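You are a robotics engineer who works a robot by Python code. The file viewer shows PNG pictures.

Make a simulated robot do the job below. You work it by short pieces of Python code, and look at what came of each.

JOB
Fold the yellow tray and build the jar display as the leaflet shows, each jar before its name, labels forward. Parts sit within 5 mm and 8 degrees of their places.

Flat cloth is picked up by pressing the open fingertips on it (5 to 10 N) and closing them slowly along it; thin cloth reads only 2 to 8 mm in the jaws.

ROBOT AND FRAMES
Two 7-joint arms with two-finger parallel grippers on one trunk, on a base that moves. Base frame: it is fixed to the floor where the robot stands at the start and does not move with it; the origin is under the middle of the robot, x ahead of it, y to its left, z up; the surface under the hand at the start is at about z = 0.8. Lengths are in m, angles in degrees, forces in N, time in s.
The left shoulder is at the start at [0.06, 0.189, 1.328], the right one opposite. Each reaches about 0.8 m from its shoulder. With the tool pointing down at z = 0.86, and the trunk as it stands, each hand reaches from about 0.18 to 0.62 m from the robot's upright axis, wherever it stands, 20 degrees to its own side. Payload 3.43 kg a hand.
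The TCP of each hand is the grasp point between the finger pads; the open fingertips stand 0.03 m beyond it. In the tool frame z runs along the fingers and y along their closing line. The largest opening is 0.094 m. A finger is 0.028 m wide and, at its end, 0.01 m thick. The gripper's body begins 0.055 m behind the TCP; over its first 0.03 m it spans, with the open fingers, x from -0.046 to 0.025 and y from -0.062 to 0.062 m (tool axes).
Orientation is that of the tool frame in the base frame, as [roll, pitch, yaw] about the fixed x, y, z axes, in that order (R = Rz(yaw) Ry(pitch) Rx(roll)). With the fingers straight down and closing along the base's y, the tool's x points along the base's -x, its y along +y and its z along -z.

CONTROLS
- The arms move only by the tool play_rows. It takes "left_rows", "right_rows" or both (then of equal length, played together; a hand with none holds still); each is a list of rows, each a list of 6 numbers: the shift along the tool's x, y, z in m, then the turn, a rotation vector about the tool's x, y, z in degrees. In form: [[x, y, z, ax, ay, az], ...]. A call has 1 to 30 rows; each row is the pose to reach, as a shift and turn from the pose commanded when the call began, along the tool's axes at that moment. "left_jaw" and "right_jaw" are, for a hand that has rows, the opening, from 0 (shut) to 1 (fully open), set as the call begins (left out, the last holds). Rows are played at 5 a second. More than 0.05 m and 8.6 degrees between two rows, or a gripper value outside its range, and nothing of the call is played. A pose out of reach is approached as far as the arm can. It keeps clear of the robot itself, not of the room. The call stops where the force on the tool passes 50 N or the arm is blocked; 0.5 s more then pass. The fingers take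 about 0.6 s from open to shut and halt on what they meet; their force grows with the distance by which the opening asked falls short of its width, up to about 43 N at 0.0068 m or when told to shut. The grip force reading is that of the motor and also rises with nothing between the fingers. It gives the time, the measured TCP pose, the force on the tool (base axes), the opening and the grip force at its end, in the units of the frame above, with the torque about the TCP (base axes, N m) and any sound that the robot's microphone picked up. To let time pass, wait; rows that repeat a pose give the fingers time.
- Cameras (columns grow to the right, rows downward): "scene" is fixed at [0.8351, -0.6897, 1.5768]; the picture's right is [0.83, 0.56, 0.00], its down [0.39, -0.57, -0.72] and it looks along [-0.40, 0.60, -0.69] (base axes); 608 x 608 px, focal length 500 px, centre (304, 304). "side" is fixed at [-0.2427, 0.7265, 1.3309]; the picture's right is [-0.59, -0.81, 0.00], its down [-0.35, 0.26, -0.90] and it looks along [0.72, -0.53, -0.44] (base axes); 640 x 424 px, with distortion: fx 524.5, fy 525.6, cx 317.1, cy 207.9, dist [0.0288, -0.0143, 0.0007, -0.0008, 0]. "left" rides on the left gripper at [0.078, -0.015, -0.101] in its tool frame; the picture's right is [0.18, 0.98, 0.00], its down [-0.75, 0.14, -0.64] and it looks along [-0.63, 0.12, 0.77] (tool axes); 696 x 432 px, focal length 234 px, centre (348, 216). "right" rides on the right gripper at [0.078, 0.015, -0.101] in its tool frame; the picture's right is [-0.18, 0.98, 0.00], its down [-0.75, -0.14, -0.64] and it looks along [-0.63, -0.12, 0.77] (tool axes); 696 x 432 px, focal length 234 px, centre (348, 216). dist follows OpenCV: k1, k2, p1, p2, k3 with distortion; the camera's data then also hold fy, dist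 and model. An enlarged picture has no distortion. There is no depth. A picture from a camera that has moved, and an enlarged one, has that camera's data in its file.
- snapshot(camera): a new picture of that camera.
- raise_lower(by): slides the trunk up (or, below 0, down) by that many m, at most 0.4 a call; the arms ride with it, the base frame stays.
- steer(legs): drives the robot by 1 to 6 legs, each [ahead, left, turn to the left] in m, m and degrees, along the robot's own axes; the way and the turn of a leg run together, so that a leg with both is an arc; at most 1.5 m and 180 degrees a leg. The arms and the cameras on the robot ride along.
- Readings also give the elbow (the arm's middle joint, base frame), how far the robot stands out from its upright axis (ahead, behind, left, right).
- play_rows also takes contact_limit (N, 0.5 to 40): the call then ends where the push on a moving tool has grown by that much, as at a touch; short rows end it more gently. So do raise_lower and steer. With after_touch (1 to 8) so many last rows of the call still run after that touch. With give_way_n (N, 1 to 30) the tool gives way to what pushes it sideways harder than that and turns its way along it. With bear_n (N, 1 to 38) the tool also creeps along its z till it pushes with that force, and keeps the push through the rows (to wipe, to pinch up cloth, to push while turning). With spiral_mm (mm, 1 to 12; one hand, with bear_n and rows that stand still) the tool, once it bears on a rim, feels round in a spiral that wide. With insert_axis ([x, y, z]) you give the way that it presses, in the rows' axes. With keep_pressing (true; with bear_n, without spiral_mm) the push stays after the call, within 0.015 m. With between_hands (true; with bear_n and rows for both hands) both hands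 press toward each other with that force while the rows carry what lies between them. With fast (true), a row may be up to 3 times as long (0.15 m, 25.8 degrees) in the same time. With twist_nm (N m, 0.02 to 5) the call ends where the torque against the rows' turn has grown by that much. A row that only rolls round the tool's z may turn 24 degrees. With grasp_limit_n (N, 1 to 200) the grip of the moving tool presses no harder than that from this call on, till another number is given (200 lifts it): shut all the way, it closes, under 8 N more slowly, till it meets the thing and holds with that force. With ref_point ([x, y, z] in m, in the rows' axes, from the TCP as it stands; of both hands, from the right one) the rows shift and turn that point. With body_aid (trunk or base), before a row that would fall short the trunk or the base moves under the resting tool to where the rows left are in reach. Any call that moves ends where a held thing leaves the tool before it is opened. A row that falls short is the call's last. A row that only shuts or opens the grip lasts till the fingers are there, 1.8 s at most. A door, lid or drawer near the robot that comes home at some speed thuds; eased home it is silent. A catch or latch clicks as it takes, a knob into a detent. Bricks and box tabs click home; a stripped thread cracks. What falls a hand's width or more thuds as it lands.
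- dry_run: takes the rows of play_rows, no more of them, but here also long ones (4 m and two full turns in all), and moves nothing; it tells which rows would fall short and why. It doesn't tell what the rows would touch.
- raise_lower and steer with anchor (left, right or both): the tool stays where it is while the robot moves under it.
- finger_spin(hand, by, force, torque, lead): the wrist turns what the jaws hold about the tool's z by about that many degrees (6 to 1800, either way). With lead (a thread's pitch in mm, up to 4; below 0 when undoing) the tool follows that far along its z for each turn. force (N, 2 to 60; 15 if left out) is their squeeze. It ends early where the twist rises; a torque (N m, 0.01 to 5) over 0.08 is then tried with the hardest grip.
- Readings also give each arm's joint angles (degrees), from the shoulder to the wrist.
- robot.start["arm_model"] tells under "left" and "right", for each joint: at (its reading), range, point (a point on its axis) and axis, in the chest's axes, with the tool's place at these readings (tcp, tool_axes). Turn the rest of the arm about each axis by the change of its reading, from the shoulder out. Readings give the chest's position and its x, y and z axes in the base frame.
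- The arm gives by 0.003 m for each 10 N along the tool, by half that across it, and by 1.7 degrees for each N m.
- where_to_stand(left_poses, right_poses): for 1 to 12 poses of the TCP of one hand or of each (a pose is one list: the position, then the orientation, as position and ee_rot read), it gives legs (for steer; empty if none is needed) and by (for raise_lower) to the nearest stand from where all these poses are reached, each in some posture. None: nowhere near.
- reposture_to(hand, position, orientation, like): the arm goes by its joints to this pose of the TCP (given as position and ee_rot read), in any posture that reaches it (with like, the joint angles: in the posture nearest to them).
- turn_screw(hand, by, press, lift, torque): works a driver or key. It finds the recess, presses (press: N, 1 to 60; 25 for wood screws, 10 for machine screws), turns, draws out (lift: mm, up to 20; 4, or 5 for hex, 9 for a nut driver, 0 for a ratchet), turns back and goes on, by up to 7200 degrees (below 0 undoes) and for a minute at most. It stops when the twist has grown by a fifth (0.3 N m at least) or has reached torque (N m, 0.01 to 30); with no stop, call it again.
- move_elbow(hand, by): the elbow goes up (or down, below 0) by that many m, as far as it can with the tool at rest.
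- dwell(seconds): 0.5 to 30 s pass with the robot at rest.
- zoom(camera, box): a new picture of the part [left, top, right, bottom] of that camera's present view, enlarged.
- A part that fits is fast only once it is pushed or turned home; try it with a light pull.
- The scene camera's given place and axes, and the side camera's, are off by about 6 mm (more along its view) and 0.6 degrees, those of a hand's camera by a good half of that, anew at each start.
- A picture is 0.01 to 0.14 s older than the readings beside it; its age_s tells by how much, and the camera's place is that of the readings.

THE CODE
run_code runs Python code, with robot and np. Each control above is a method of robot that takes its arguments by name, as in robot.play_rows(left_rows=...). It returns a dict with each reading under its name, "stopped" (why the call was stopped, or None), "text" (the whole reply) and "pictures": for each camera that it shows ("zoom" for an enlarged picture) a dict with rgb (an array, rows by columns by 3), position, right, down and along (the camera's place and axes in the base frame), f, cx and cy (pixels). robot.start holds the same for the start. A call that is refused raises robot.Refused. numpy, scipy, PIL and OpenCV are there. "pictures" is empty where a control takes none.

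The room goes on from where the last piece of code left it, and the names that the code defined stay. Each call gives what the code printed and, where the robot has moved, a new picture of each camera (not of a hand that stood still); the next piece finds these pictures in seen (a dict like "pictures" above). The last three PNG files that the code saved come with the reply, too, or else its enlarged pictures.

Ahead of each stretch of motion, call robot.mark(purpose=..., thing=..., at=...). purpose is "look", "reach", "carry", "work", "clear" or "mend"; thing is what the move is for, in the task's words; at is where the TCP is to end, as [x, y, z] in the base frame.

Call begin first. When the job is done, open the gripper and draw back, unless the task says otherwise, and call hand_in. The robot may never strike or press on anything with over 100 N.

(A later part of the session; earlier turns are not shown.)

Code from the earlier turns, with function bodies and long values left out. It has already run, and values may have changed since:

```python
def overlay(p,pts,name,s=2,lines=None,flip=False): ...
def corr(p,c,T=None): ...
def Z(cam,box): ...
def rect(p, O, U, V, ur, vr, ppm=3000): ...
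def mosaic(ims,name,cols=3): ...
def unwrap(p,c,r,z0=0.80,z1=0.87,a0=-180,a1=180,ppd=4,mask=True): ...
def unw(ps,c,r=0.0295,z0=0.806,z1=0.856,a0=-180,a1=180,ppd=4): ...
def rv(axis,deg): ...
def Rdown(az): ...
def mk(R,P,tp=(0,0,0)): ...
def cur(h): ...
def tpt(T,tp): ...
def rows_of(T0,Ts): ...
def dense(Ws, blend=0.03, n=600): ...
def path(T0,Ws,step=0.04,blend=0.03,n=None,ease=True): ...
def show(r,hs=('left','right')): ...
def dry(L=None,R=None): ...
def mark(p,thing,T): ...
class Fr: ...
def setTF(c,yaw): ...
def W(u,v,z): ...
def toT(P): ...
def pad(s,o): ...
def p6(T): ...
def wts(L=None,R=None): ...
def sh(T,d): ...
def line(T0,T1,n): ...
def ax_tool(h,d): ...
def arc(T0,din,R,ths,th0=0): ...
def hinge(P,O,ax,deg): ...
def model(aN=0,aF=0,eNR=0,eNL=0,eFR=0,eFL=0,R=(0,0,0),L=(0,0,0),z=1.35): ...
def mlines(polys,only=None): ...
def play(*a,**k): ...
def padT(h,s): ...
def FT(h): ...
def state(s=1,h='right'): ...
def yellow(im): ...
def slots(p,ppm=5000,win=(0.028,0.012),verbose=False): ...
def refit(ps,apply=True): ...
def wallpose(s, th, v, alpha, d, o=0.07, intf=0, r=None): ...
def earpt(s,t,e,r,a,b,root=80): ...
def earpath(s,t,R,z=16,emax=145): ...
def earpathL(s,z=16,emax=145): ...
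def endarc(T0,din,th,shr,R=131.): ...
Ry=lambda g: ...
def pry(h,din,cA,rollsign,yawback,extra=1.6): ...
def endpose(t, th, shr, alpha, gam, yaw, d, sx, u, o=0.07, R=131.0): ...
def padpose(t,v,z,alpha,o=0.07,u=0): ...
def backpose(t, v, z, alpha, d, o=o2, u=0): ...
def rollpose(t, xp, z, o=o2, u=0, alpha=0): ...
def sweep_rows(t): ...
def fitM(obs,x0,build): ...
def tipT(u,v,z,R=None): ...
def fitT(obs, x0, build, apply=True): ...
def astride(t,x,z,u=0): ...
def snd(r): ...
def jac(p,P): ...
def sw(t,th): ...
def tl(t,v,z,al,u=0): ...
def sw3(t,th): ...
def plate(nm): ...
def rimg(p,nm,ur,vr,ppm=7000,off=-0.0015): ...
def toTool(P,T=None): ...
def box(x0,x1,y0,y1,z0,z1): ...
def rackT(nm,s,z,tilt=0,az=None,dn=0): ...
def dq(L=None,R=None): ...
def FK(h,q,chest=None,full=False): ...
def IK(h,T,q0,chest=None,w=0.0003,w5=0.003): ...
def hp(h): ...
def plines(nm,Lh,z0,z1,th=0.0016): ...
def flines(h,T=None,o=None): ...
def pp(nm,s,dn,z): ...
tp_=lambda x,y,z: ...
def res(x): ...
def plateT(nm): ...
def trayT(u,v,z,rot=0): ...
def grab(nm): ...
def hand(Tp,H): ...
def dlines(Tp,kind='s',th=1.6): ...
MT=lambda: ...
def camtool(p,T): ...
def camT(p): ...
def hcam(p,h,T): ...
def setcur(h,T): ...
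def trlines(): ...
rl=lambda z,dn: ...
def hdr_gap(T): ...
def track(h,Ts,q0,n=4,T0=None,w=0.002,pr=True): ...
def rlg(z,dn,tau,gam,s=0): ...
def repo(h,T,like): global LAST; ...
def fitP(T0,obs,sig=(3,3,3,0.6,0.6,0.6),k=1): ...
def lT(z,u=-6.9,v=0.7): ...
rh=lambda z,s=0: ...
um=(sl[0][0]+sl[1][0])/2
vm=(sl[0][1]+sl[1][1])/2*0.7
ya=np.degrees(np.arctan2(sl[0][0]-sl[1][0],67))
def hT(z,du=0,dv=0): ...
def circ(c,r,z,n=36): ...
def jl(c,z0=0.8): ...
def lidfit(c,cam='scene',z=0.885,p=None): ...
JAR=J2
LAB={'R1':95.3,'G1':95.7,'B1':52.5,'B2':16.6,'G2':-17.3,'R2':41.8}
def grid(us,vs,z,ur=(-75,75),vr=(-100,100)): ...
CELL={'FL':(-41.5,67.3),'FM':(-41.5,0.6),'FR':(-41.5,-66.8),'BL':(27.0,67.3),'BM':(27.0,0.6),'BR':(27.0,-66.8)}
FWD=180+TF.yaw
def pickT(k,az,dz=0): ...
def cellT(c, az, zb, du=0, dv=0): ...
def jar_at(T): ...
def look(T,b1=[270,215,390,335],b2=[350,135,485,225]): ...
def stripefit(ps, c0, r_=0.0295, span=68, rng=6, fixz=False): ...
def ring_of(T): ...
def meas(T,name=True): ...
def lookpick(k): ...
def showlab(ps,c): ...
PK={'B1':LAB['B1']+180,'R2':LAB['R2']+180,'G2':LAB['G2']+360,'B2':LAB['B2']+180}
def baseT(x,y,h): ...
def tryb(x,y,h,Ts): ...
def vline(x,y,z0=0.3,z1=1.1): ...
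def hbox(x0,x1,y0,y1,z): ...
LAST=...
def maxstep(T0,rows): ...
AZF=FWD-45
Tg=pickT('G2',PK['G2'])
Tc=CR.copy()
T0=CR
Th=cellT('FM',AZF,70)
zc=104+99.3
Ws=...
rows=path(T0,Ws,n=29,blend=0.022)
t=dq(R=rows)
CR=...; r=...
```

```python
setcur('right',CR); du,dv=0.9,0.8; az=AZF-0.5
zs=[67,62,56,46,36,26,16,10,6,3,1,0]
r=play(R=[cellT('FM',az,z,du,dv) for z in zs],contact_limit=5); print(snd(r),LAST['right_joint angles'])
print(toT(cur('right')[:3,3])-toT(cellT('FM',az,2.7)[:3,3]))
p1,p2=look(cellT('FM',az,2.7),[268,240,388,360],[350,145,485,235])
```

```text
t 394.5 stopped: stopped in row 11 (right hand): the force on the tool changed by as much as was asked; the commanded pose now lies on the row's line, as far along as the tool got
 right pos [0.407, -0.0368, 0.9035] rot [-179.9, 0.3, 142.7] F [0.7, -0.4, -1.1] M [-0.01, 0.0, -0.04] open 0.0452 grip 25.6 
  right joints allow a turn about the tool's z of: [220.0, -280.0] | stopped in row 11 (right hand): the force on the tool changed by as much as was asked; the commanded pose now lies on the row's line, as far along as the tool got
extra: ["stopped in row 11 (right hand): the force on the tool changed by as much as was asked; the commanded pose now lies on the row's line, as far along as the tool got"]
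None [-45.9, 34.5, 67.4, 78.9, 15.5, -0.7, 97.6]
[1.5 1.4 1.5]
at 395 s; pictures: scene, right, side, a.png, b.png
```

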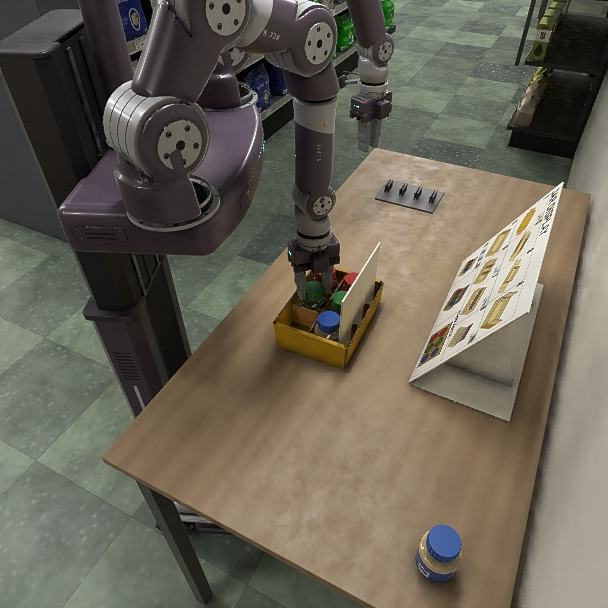

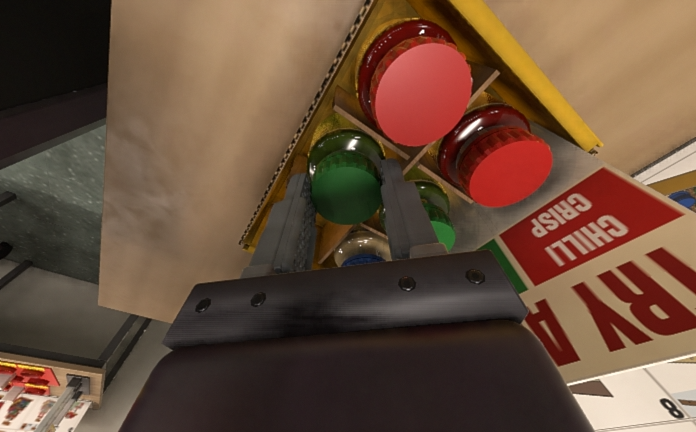

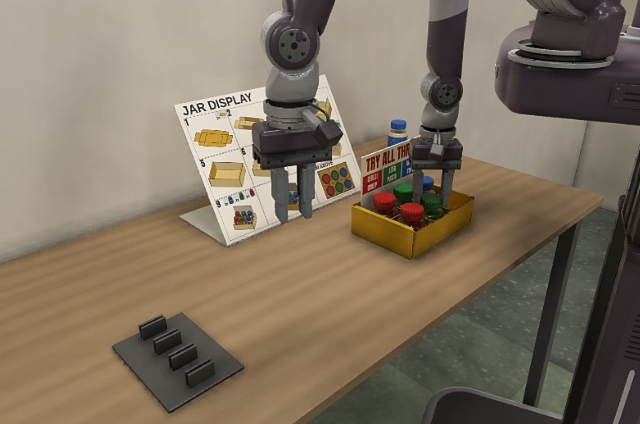

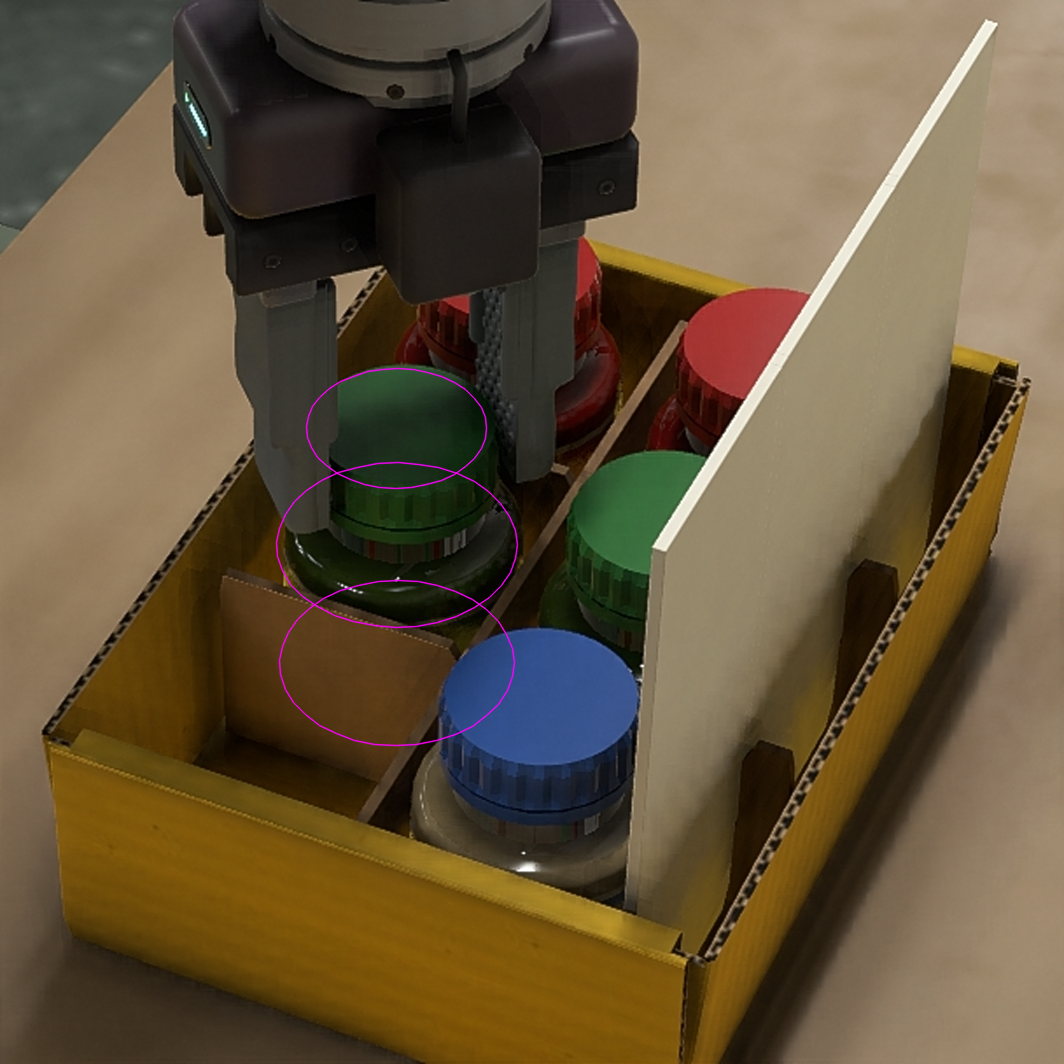

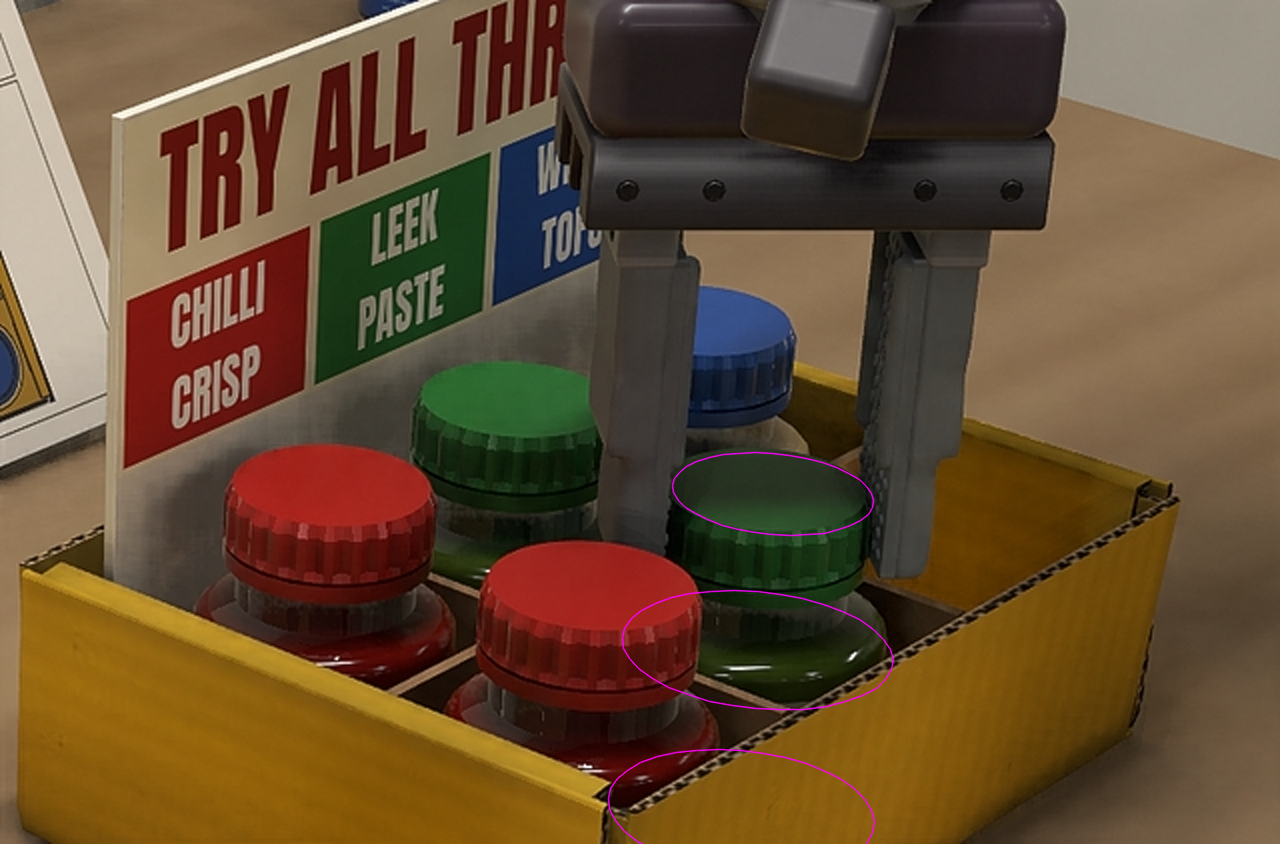

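```python
T0=cellT('FM',AZF-0.5,3.6,1.3,1.1); setcur('right',T0)
mark('clear','green jar (leek paste)',mk(T0[:3,:3],T0[:3,3]+[0,0,0.06]))
r=play(R=[T0],rj=0.064); setcur('right',T0)
AZ6=FWD+180-45; PK['B2']=AZ6-(FWD-LAB['B2']); Tg=pickT('B2',PK['B2'])
Ws=[mk(T0[:3,:3],T0[:3,3]+[0,0,0.06]),mk(Rdown(144),W(-12,-110,163)),mk(Rdown(146),W(42,-172,163)),pickT('B2',PK['B2'],0.06),pickT('B2',PK['B2'],0.03)]
rows=path(T0,Ws,n=22,blend=0.025); rows=rows[:-1]+[pickT('B2',PK['B2'],d) for d in (0.024,0.010,0.003,0)]
t=dq(R=rows); print(PK['B2'],len(rows),maxstep(T0,rows),t)
print(np.round([list(toT(t_[:3,3]))+[np.degrees(np.arctan2(t_[1,0],t_[0,0]))] for t_ in rows],0))
x,q,e=lidfit(JAR['B2'],z=0.8843); print(x,JAR['B2'])
```

```text
t 395.7 stopped: None
 right pos [0.4072, -0.0368, 0.9032] rot [-179.8, 0.3, 142.7] F [0.2, 0.2, 0.8] M [0.0, 0.0, 0.02] open 0.0641 grip 0.0 
  right joints allow a turn about the tool's z of: [220.0, -280.0]
151.60000000000002 25 (np.float64(0.032), np.float64(0.8)) every row is in reach
[[ -40.    2.  116.  143.]
 [ -40.    2.  142.  143.]
 [ -37.  -11.  161.  143.]
 [ -30.  -41.  163.  143.]
 [ -22.  -72.  163.  144.]
 [ -12. -103.  163.  144.]
 [   5. -130.  163.  145.]
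 [  26. -154.  163.  145.]
 [  49. -176.  163.  146.]
 [  75. -196.  163.  147.]
 [ 101. -215.  162.  147.]
 [ 128. -234.  162.  148.]
 [ 154. -253.  162.  148.]
 [ 180. -272.  161.  149.]
 [ 206. -291.  161.  149.]
 [ 233. -310.  161.  150.]
 [ 259. -329.  160.  150.]
 [ 285. -348.  160.  151.]
 [ 312. -367.  160.  151.]
 [ 336. -385.  157.  152.]
 [ 340. -388.  139.  152.]
 [ 340. -388.  123.  152.]
 [ 340. -388.  109.  152.]
 [ 340. -388.  102.  152.]
 [ 340. -388.   99.  152.]]
[ 0.8387 -0.3678  0.0214] [ 0.8388 -0.3678  0.8843]
at 396 s; pictures: scene, right, side, 830_zoom.png
```

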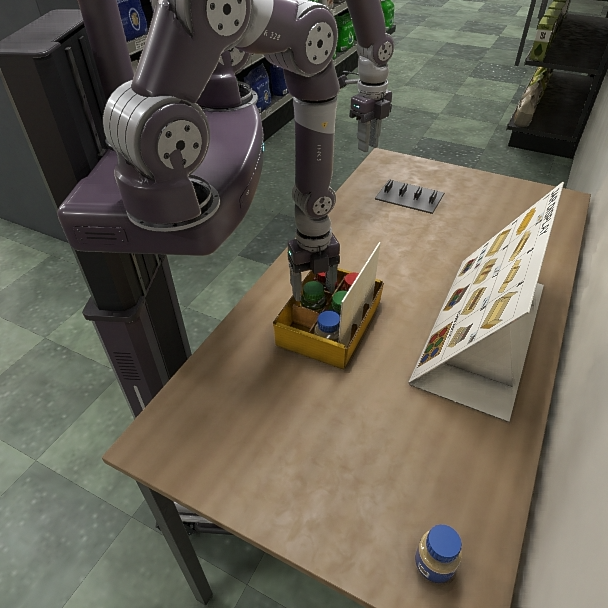

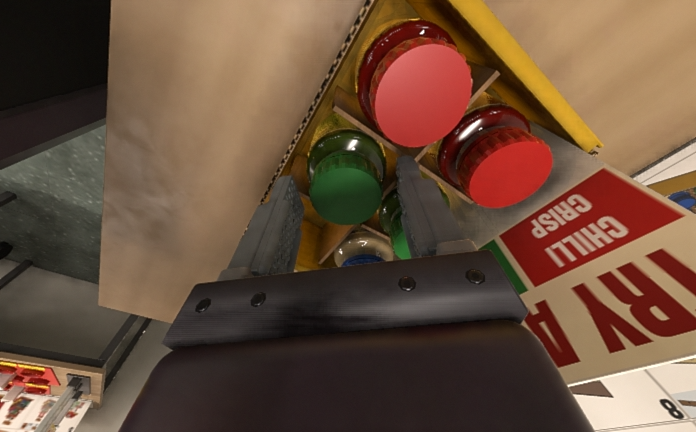

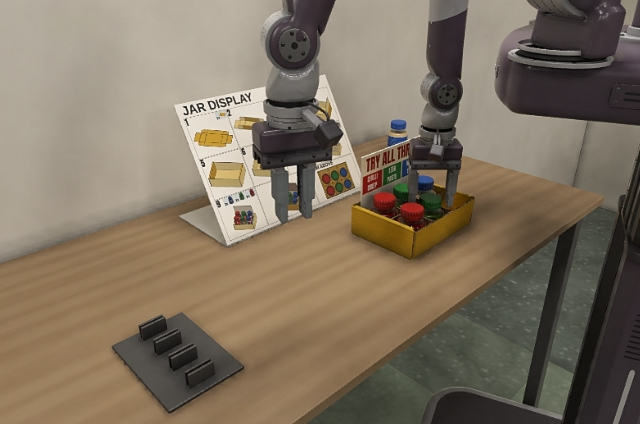

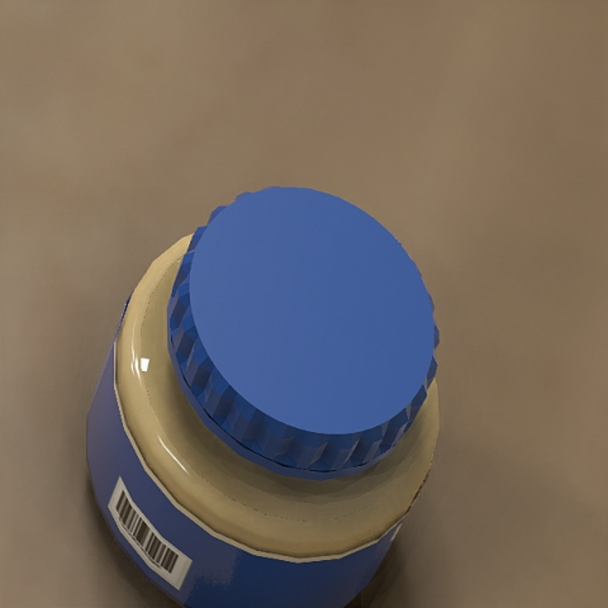

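```python
mark('reach','blue jar (white tofu)',Tg)
r=play(R=rows,rj=0.070); CR=Tg; print(LAST['right_joint angles'],snd(r),(cur('right')[:3,3]-CR[:3,3]).round(4))
p1,pr=lookpick('B2')
```

```text
t 401.7 stopped: None
 right pos [0.8389, -0.3672, 0.9016] rot [179.9, 0.1, 151.4] F [-0.6, 0.2, 0.5] M [0.01, 0.02, -0.02] open 0.0703 grip 0.0 
  right joints allow a turn about the tool's z of: [150.0, -190.0]
extra: []
[38.0, 77.8, 17.2, 48.2, 0.2, 36.7, 20.4] None [0.0001 0.0006 0.0023]
at 402 s; pictures: scene, right, side, a.png, b.png
```

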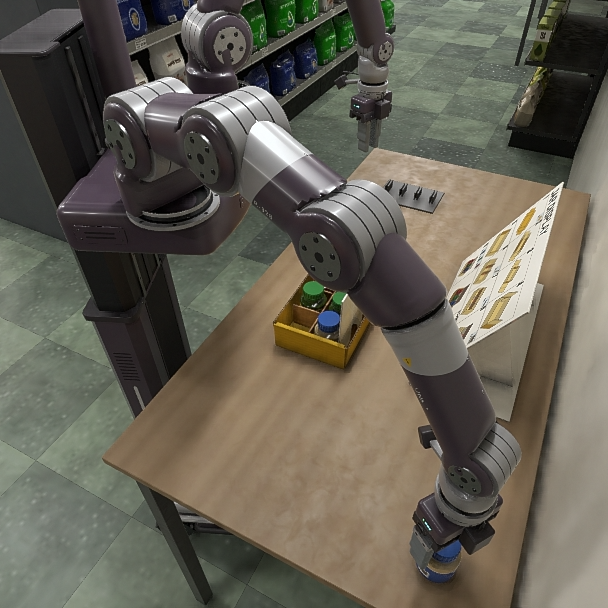

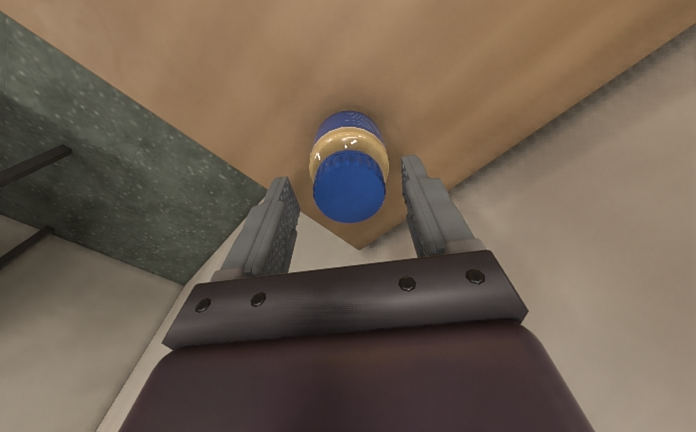

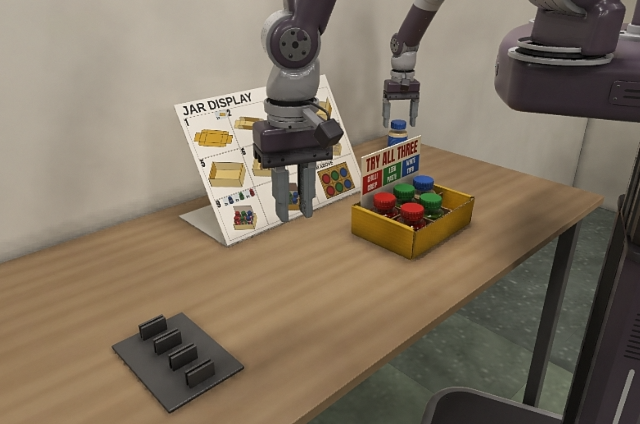

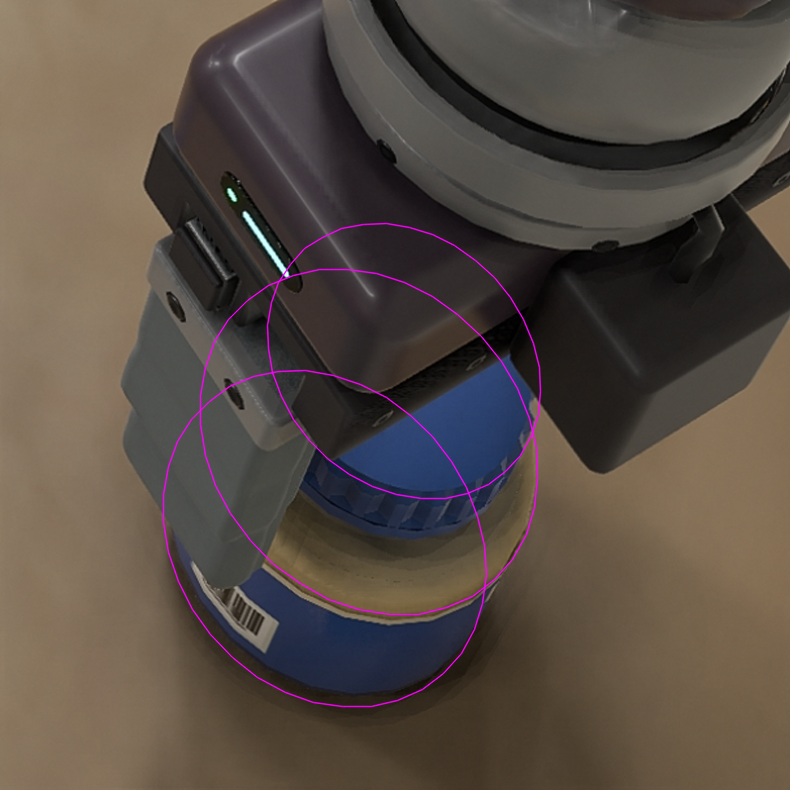

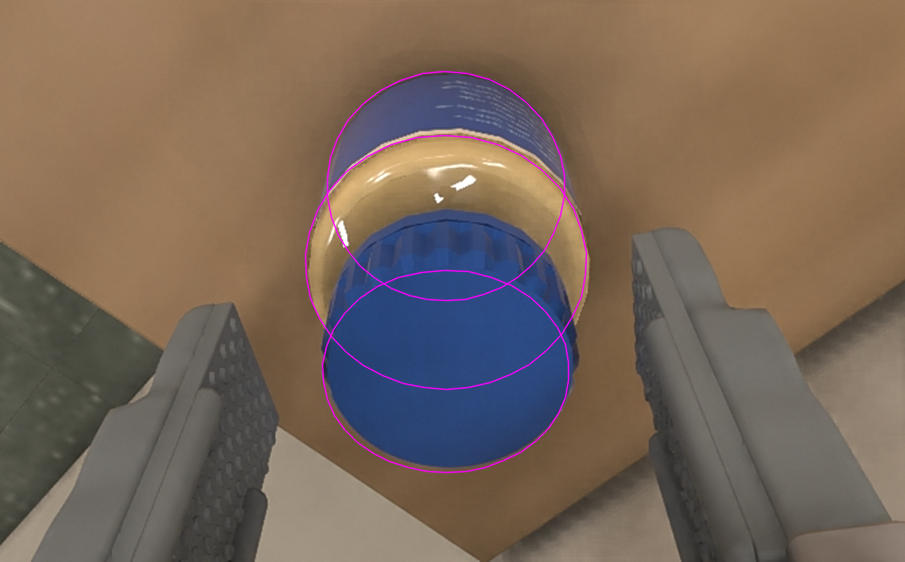

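```python
Tc=CR.copy(); Tc[:3,3]+=[0,0,0.0015]; setcur('right',Tc)
r=play(R=[CR]*5,rj=0.0); print(snd(r)); setcur('right',CR); T0=CR
if 0.042<LAST['right_opening']<0.049:
    Th=cellT('FR',AZ6,73); zc=92+99.3
    Ws=[mk(T0[:3,:3],T0[:3,3]+[-0.005,0.003,0.065]),mk(Rdown(235),W(165,-262,zc-4)),mk(Rdown(310),W(-22,-122,zc)),cellT('FR',AZ6,92,1,-4),Th]
    rows=path(T0,Ws,n=30,blend=0.022); t=dq(R=rows); print(len(rows),maxstep(T0,rows),t)
    print(np.round([list(toT(t_[:3,3]))+[np.degrees(np.arctan2(t_[1,0],t_[0,0]))] for t_ in rows],0)[-10:])
    if t.startswith('every'):
        mark('carry','blue jar (white tofu)',cellT('FR',AZ6,2.7))
        r=play(R=rows); CR=Th; print(LAST['right_joint angles'],snd(r))
        d,c,ps=meas(CR); print('hand',toT(cur('right')[:3,3])-toT(CR[:3,3])); showlab(ps,c)
```

```text
t 403.1 stopped: None
 right pos [0.8387, -0.369, 0.9023] rot [179.7, 0.1, 151.2] F [-0.3, -0.2, 0.4] M [-0.03, 0.05, -0.02] open 0.0455 grip 25.6 
  right joints allow a turn about the tool's z of: [150.0, -190.0]
extra: []
None
30 (np.float64(0.031), np.float64(6.6)) every row is in reach
[[  68. -190.  189.  -86.]
 [  52. -177.  190.  -80.]
 [  35. -165.  190.  -73.]
 [  19. -153.  190.  -66.]
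 [   3. -140.  191.  -60.]
 [ -14. -128.  191.  -53.]
 [ -27. -109.  191.  -47.]
 [ -36.  -83.  191.  -40.]
 [ -41.  -69.  183.  -37.]
 [ -42.  -67.  172.  -37.]]
t 410.1 stopped: None
 right pos [0.4154, -0.1055, 0.9711] rot [-179.9, -0.3, -36.7] F [0.2, -0.7, -2.9] M [0.02, 0.0, 0.0] open 0.0455 grip 25.0 
  right joints allow a turn about the tool's z of: [360.0, -90.0]
extra: []
[-39.3, 20.1, 63.6, 105.8, 1.7, -9.6, -75.9] None
ring [-42.7 -65.3 117. ] offset u,v,z [-1.2  1.5 -2.4] score 38.4
hand [ 0.  -0.4 -1.2]
at 410 s; pictures: scene, right, side, a.png, b.png, c.png
```

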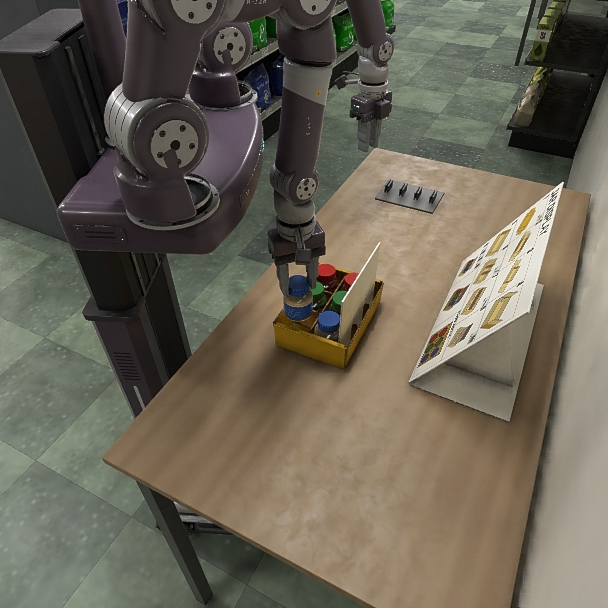

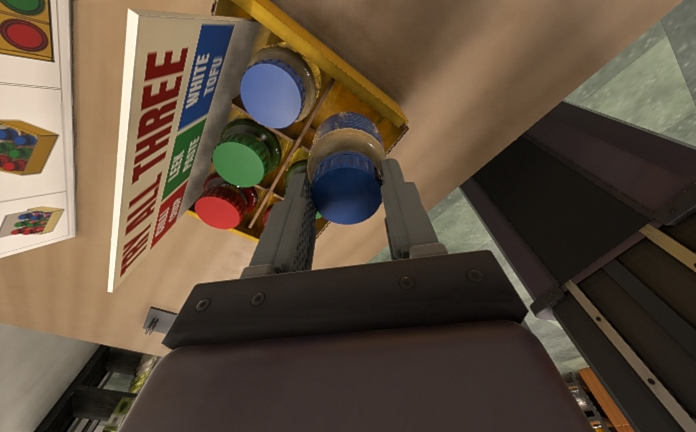

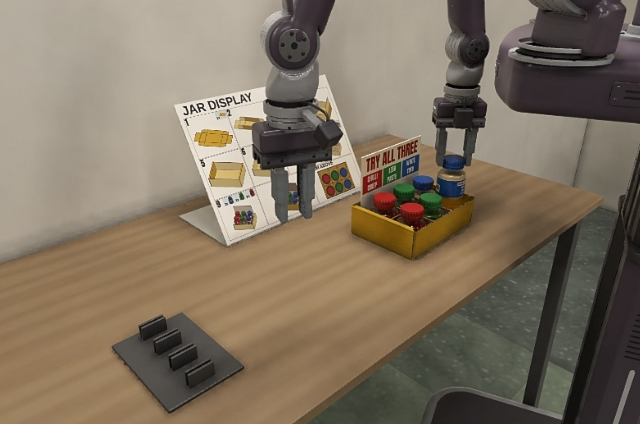

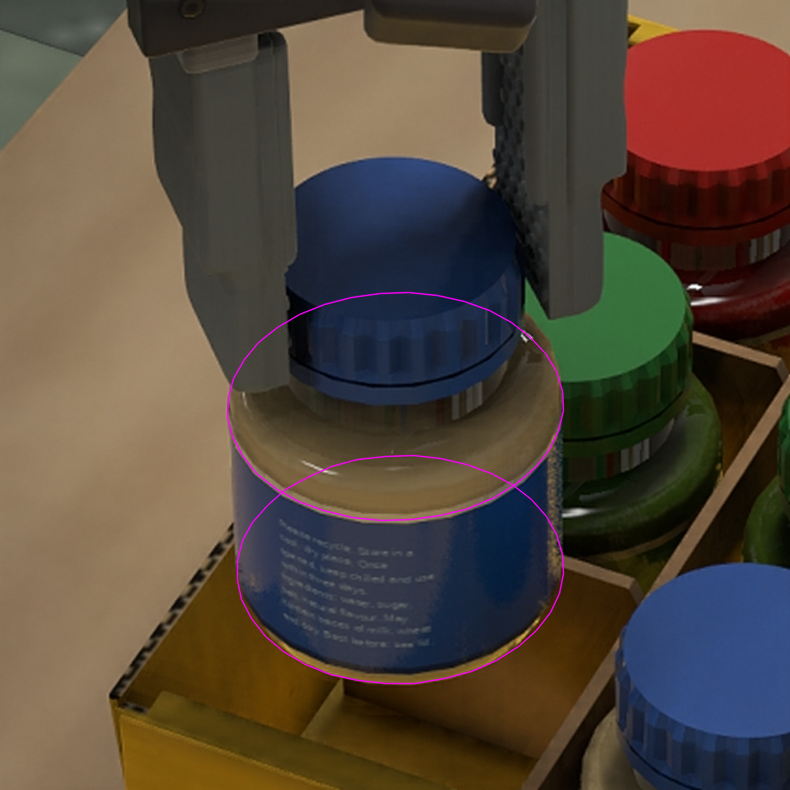

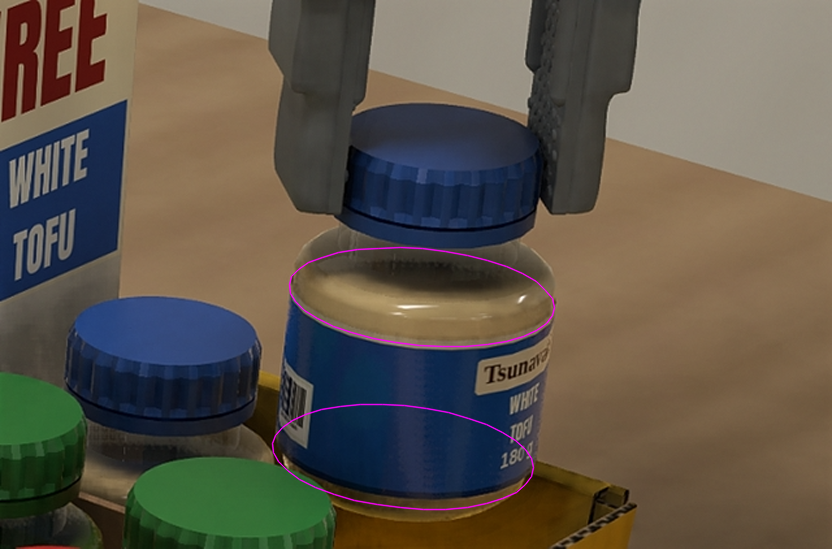

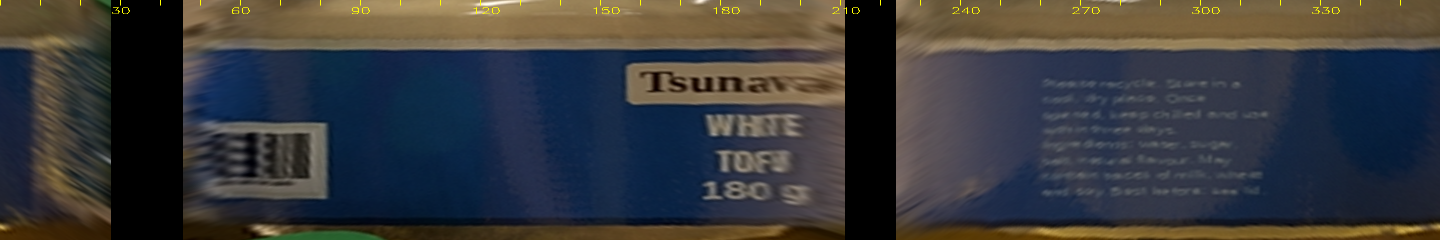

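```python
setcur('right',CR); du,dv=0.8,-0.8; az=AZ6
zs=[71,66,61,55,45,35,25,16,10,6,3,1,0]
r=play(R=[cellT('FR',az,z,du,dv) for z in zs],contact_limit=5); print(snd(r),LAST['right_joint angles'])
print(toT(cur('right')[:3,3])-toT(cellT('FR',az,2.7)[:3,3]))
p1,p2=look(cellT('FR',az,2.7),[265,250,385,370],[350,145,485,235])
```

```text
t 413.8 stopped: stopped in row 12 (right hand): the force on the tool changed by as much as was asked; the commanded pose now lies on the row's line, as far along as the tool got
 right pos [0.4166, -0.1055, 0.9041] rot [-179.8, -0.3, -36.7] F [0.4, -0.7, -0.4] M [0.07, 0.01, 0.0] open 0.0455 grip 25.5 
  right joints allow a turn about the tool's z of: [280.0, -90.0] | stopped in row 12 (right hand): the force on the tool changed by as much as was asked; the commanded pose now lies on the row's line, as far along as the tool got
extra: ["stopped in row 12 (right hand): the force on the tool changed by as much as was asked; the commanded pose now lies on the row's line, as far along as the tool got"]
None [-38.7, 38.4, 62.8, 95.0, 1.0, -16.5, -75.6]
[ 1.2 -0.6  2.1]
at 414 s; pictures: scene, right, side, a.png, b.png
```

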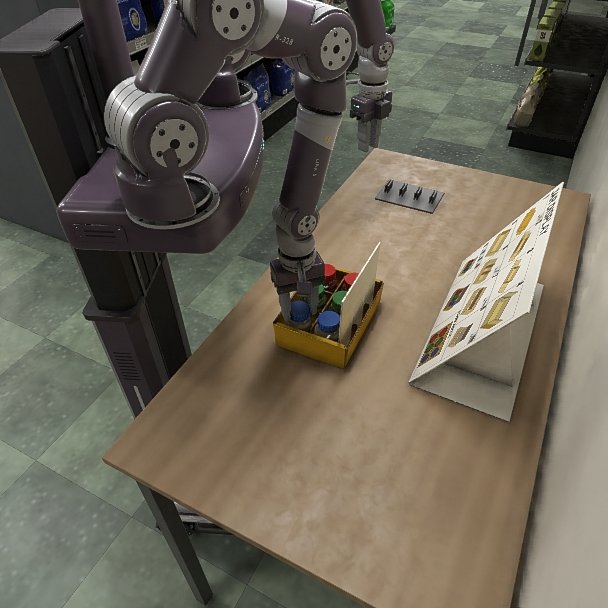

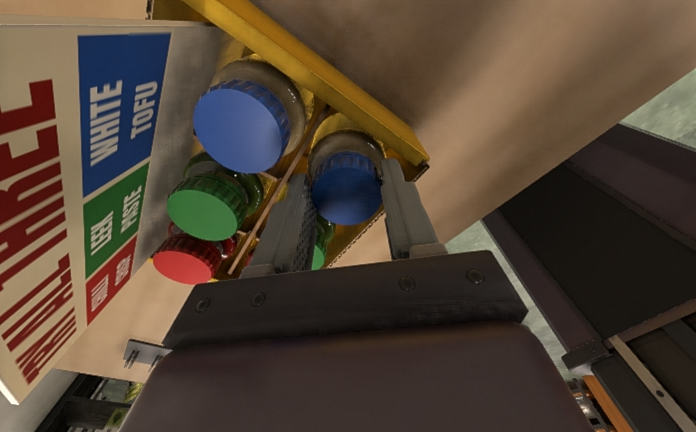

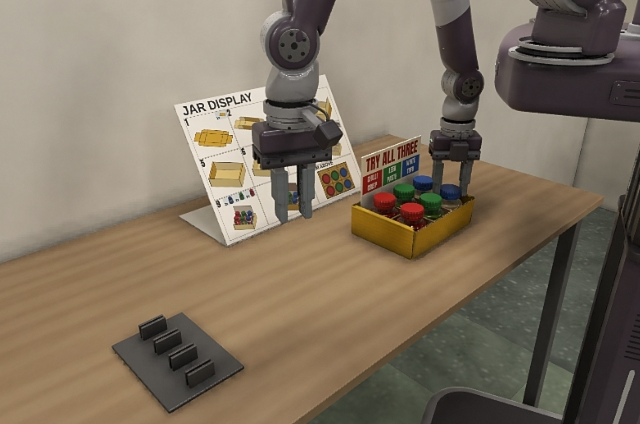

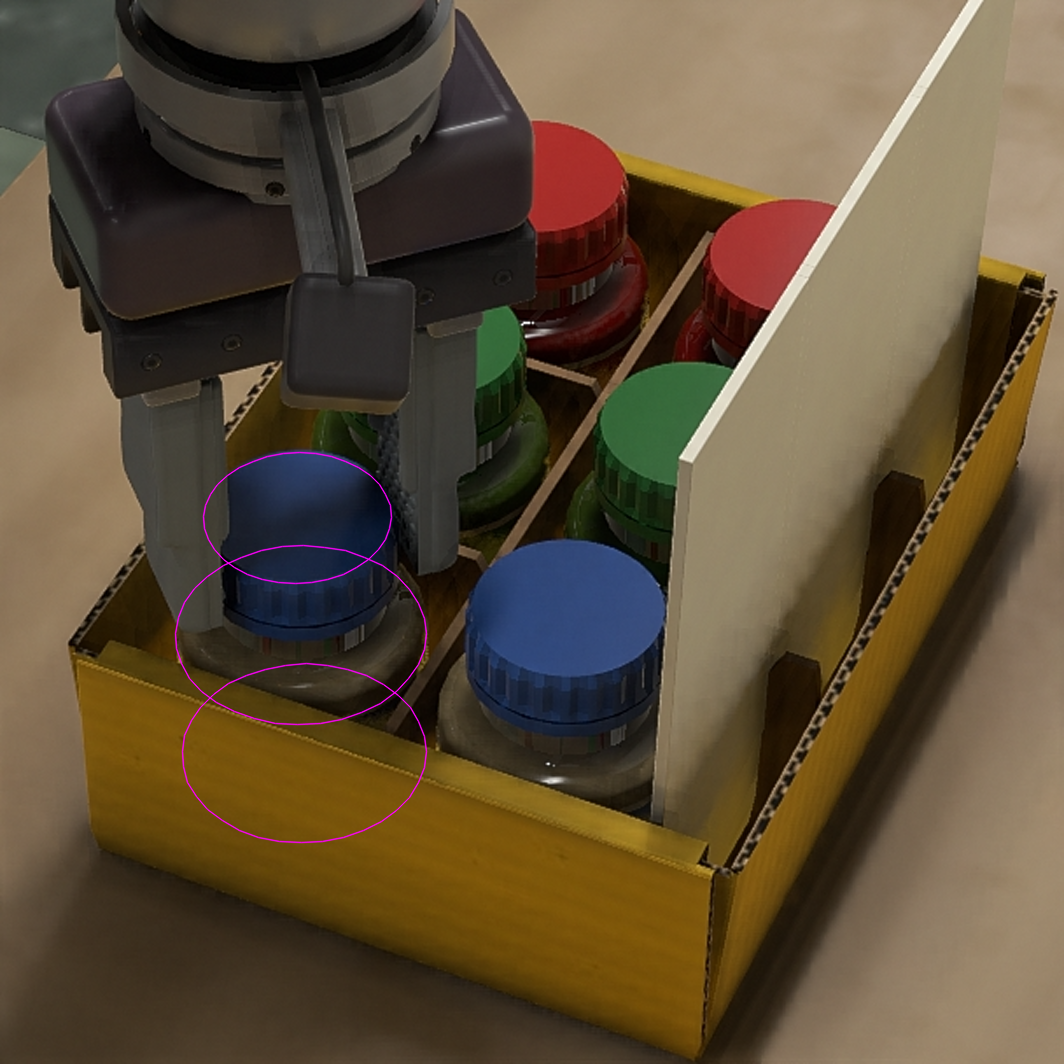

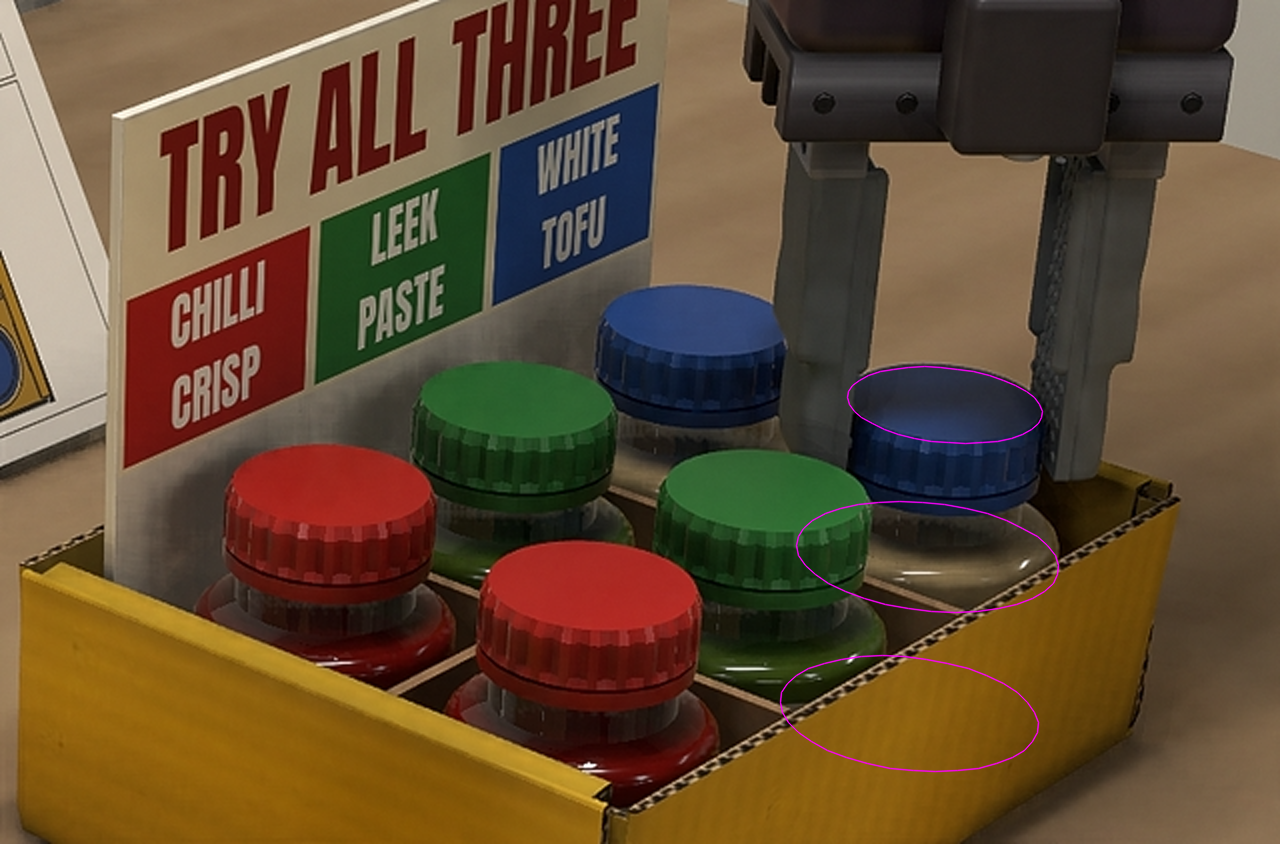

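```python
T0=cellT('FR',AZ6,4.0,1.0,-0.7); setcur('right',T0)
Te=mk(Rdown(290),[0.53,-0.41,1.02]); mark('clear','jar display',Te)
r=play(R=[T0],rj=0.064); setcur('right',T0)
rows=path(T0,[mk(T0[:3,:3],T0[:3,3]+[0,0,0.075]),mk(Rdown(310),[0.475,-0.22,1.0]),Te],n=15,blend=0.025); t=dq(R=rows); print(maxstep(T0,rows),t)
print(np.round([toT(t_[:3,3]) for t_ in rows],0)[:6])
r=play(R=rows[:4]); setcur('right',rows[3])
r=play(L=[cur('left')],R=rows[4:],lj=0.094,rj=0.094); print(snd(r))
p1=Z('scene',[262,235,397,370]); p2=Z('side',[340,128,490,265])
Tp=trayT(um+1.2,vm,2.7,-90+ya)
L=trlines()+sum([circ(W(*CELL[c_],87),0.0214,0.887) for c_ in CELL],[])
overlay(p1,None,'a.png',2,L); overlay(p2,None,'b.png',2,L)
for c_ in CELL:
    o=[]
    for cam in('scene','side'):
        try:
            x,q,e=lidfit(W(*CELL[c_],87),cam=cam,z=0.887,p=hp(cam)); o.append((toT(np.array([x[0],x[1],0.887]))[:2]-CELL[c_],round(x[2],4),round(e,2)))
        except Exception as ex: o.append(str(ex))
    print(c_,o)
```

```text
t 414.4 stopped: None
 right pos [0.4167, -0.1057, 0.9046] rot [-179.9, -0.3, -36.7] F [-1.0, 0.3, 0.3] M [-0.01, 0.04, -0.01] open 0.0643 grip 0.1 
  right joints allow a turn about the tool's z of: [280.0, -90.0]
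(np.float64(0.031), np.float64(3.1)) every row is in reach
[[ -40.  -68.  116.]
 [ -40.  -68.  140.]
 [ -40.  -70.  168.]
 [ -33.  -89.  182.]
 [ -23. -118.  187.]
 [ -14. -146.  192.]]
t 415.7 stopped: None
 right pos [0.4262, -0.1273, 0.984] rot [-179.6, 0.0, -39.2] F [0.2, -0.4, 0.0] M [-0.04, 0.02, 0.0] open 0.0643 grip 0.0 
  right joints allow a turn about the tool's z of: [360.0, -90.0]
t 418.9 stopped: None
 left pos [0.3054, 0.3624, 1.0385] rot [-180.0, 0.2, 164.9] F [-0.2, 0.0, -0.6] M [0.03, 0.02, 0.02] open 0.0942 grip 0.1
 right pos [0.5289, -0.4107, 1.0218] rot [-179.5, -0.3, -70.1] F [-0.3, -0.1, 0.5] M [0.01, -0.03, -0.01] open 0.094 grip 0.1 
  left joints allow a turn about the tool's z of: [90.0, -250.0] | right joints allow a turn about the tool's z of: [360.0, -190.0]
extra: []
None
FL [(array([-0.4,  0. ]), np.float64(0.0212), np.float64(0.09)), (array([ 0.1, -1.3]), np.float64(0.0211), np.float64(0.12))]
FM [(array([1.1, 1.4]), np.float64(0.0213), np.float64(0.06)), (array([ 1.8, -0.1]), np.float64(0.0212), np.float64(0.11))]
FR [(array([0.2, 0.2]), np.float64(0.0212), np.float64(0.06)), (array([ 0.6, -0.9]), np.float64(0.0208), np.float64(0.16))]
BL [(array([ 0.9, -1. ]), np.float64(0.021), np.float64(0.13)), (array([ 1.5, -1.9]), np.float64(0.0211), np.float64(0.18))]
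BM [(array([ 1. , -0.5]), np.float64(0.0213), np.float64(0.07)), (array([ 1.6, -1.6]), np.float64(0.0213), np.float64(0.09))]
BR [(array([-1. , -0.4]), np.float64(0.0213), np.float64(0.05)), (array([-0.6, -1.2]), np.float64(0.0208), np.float64(0.21))]
at 419 s; pictures: scene, right, left, side, a.png, b.png
```

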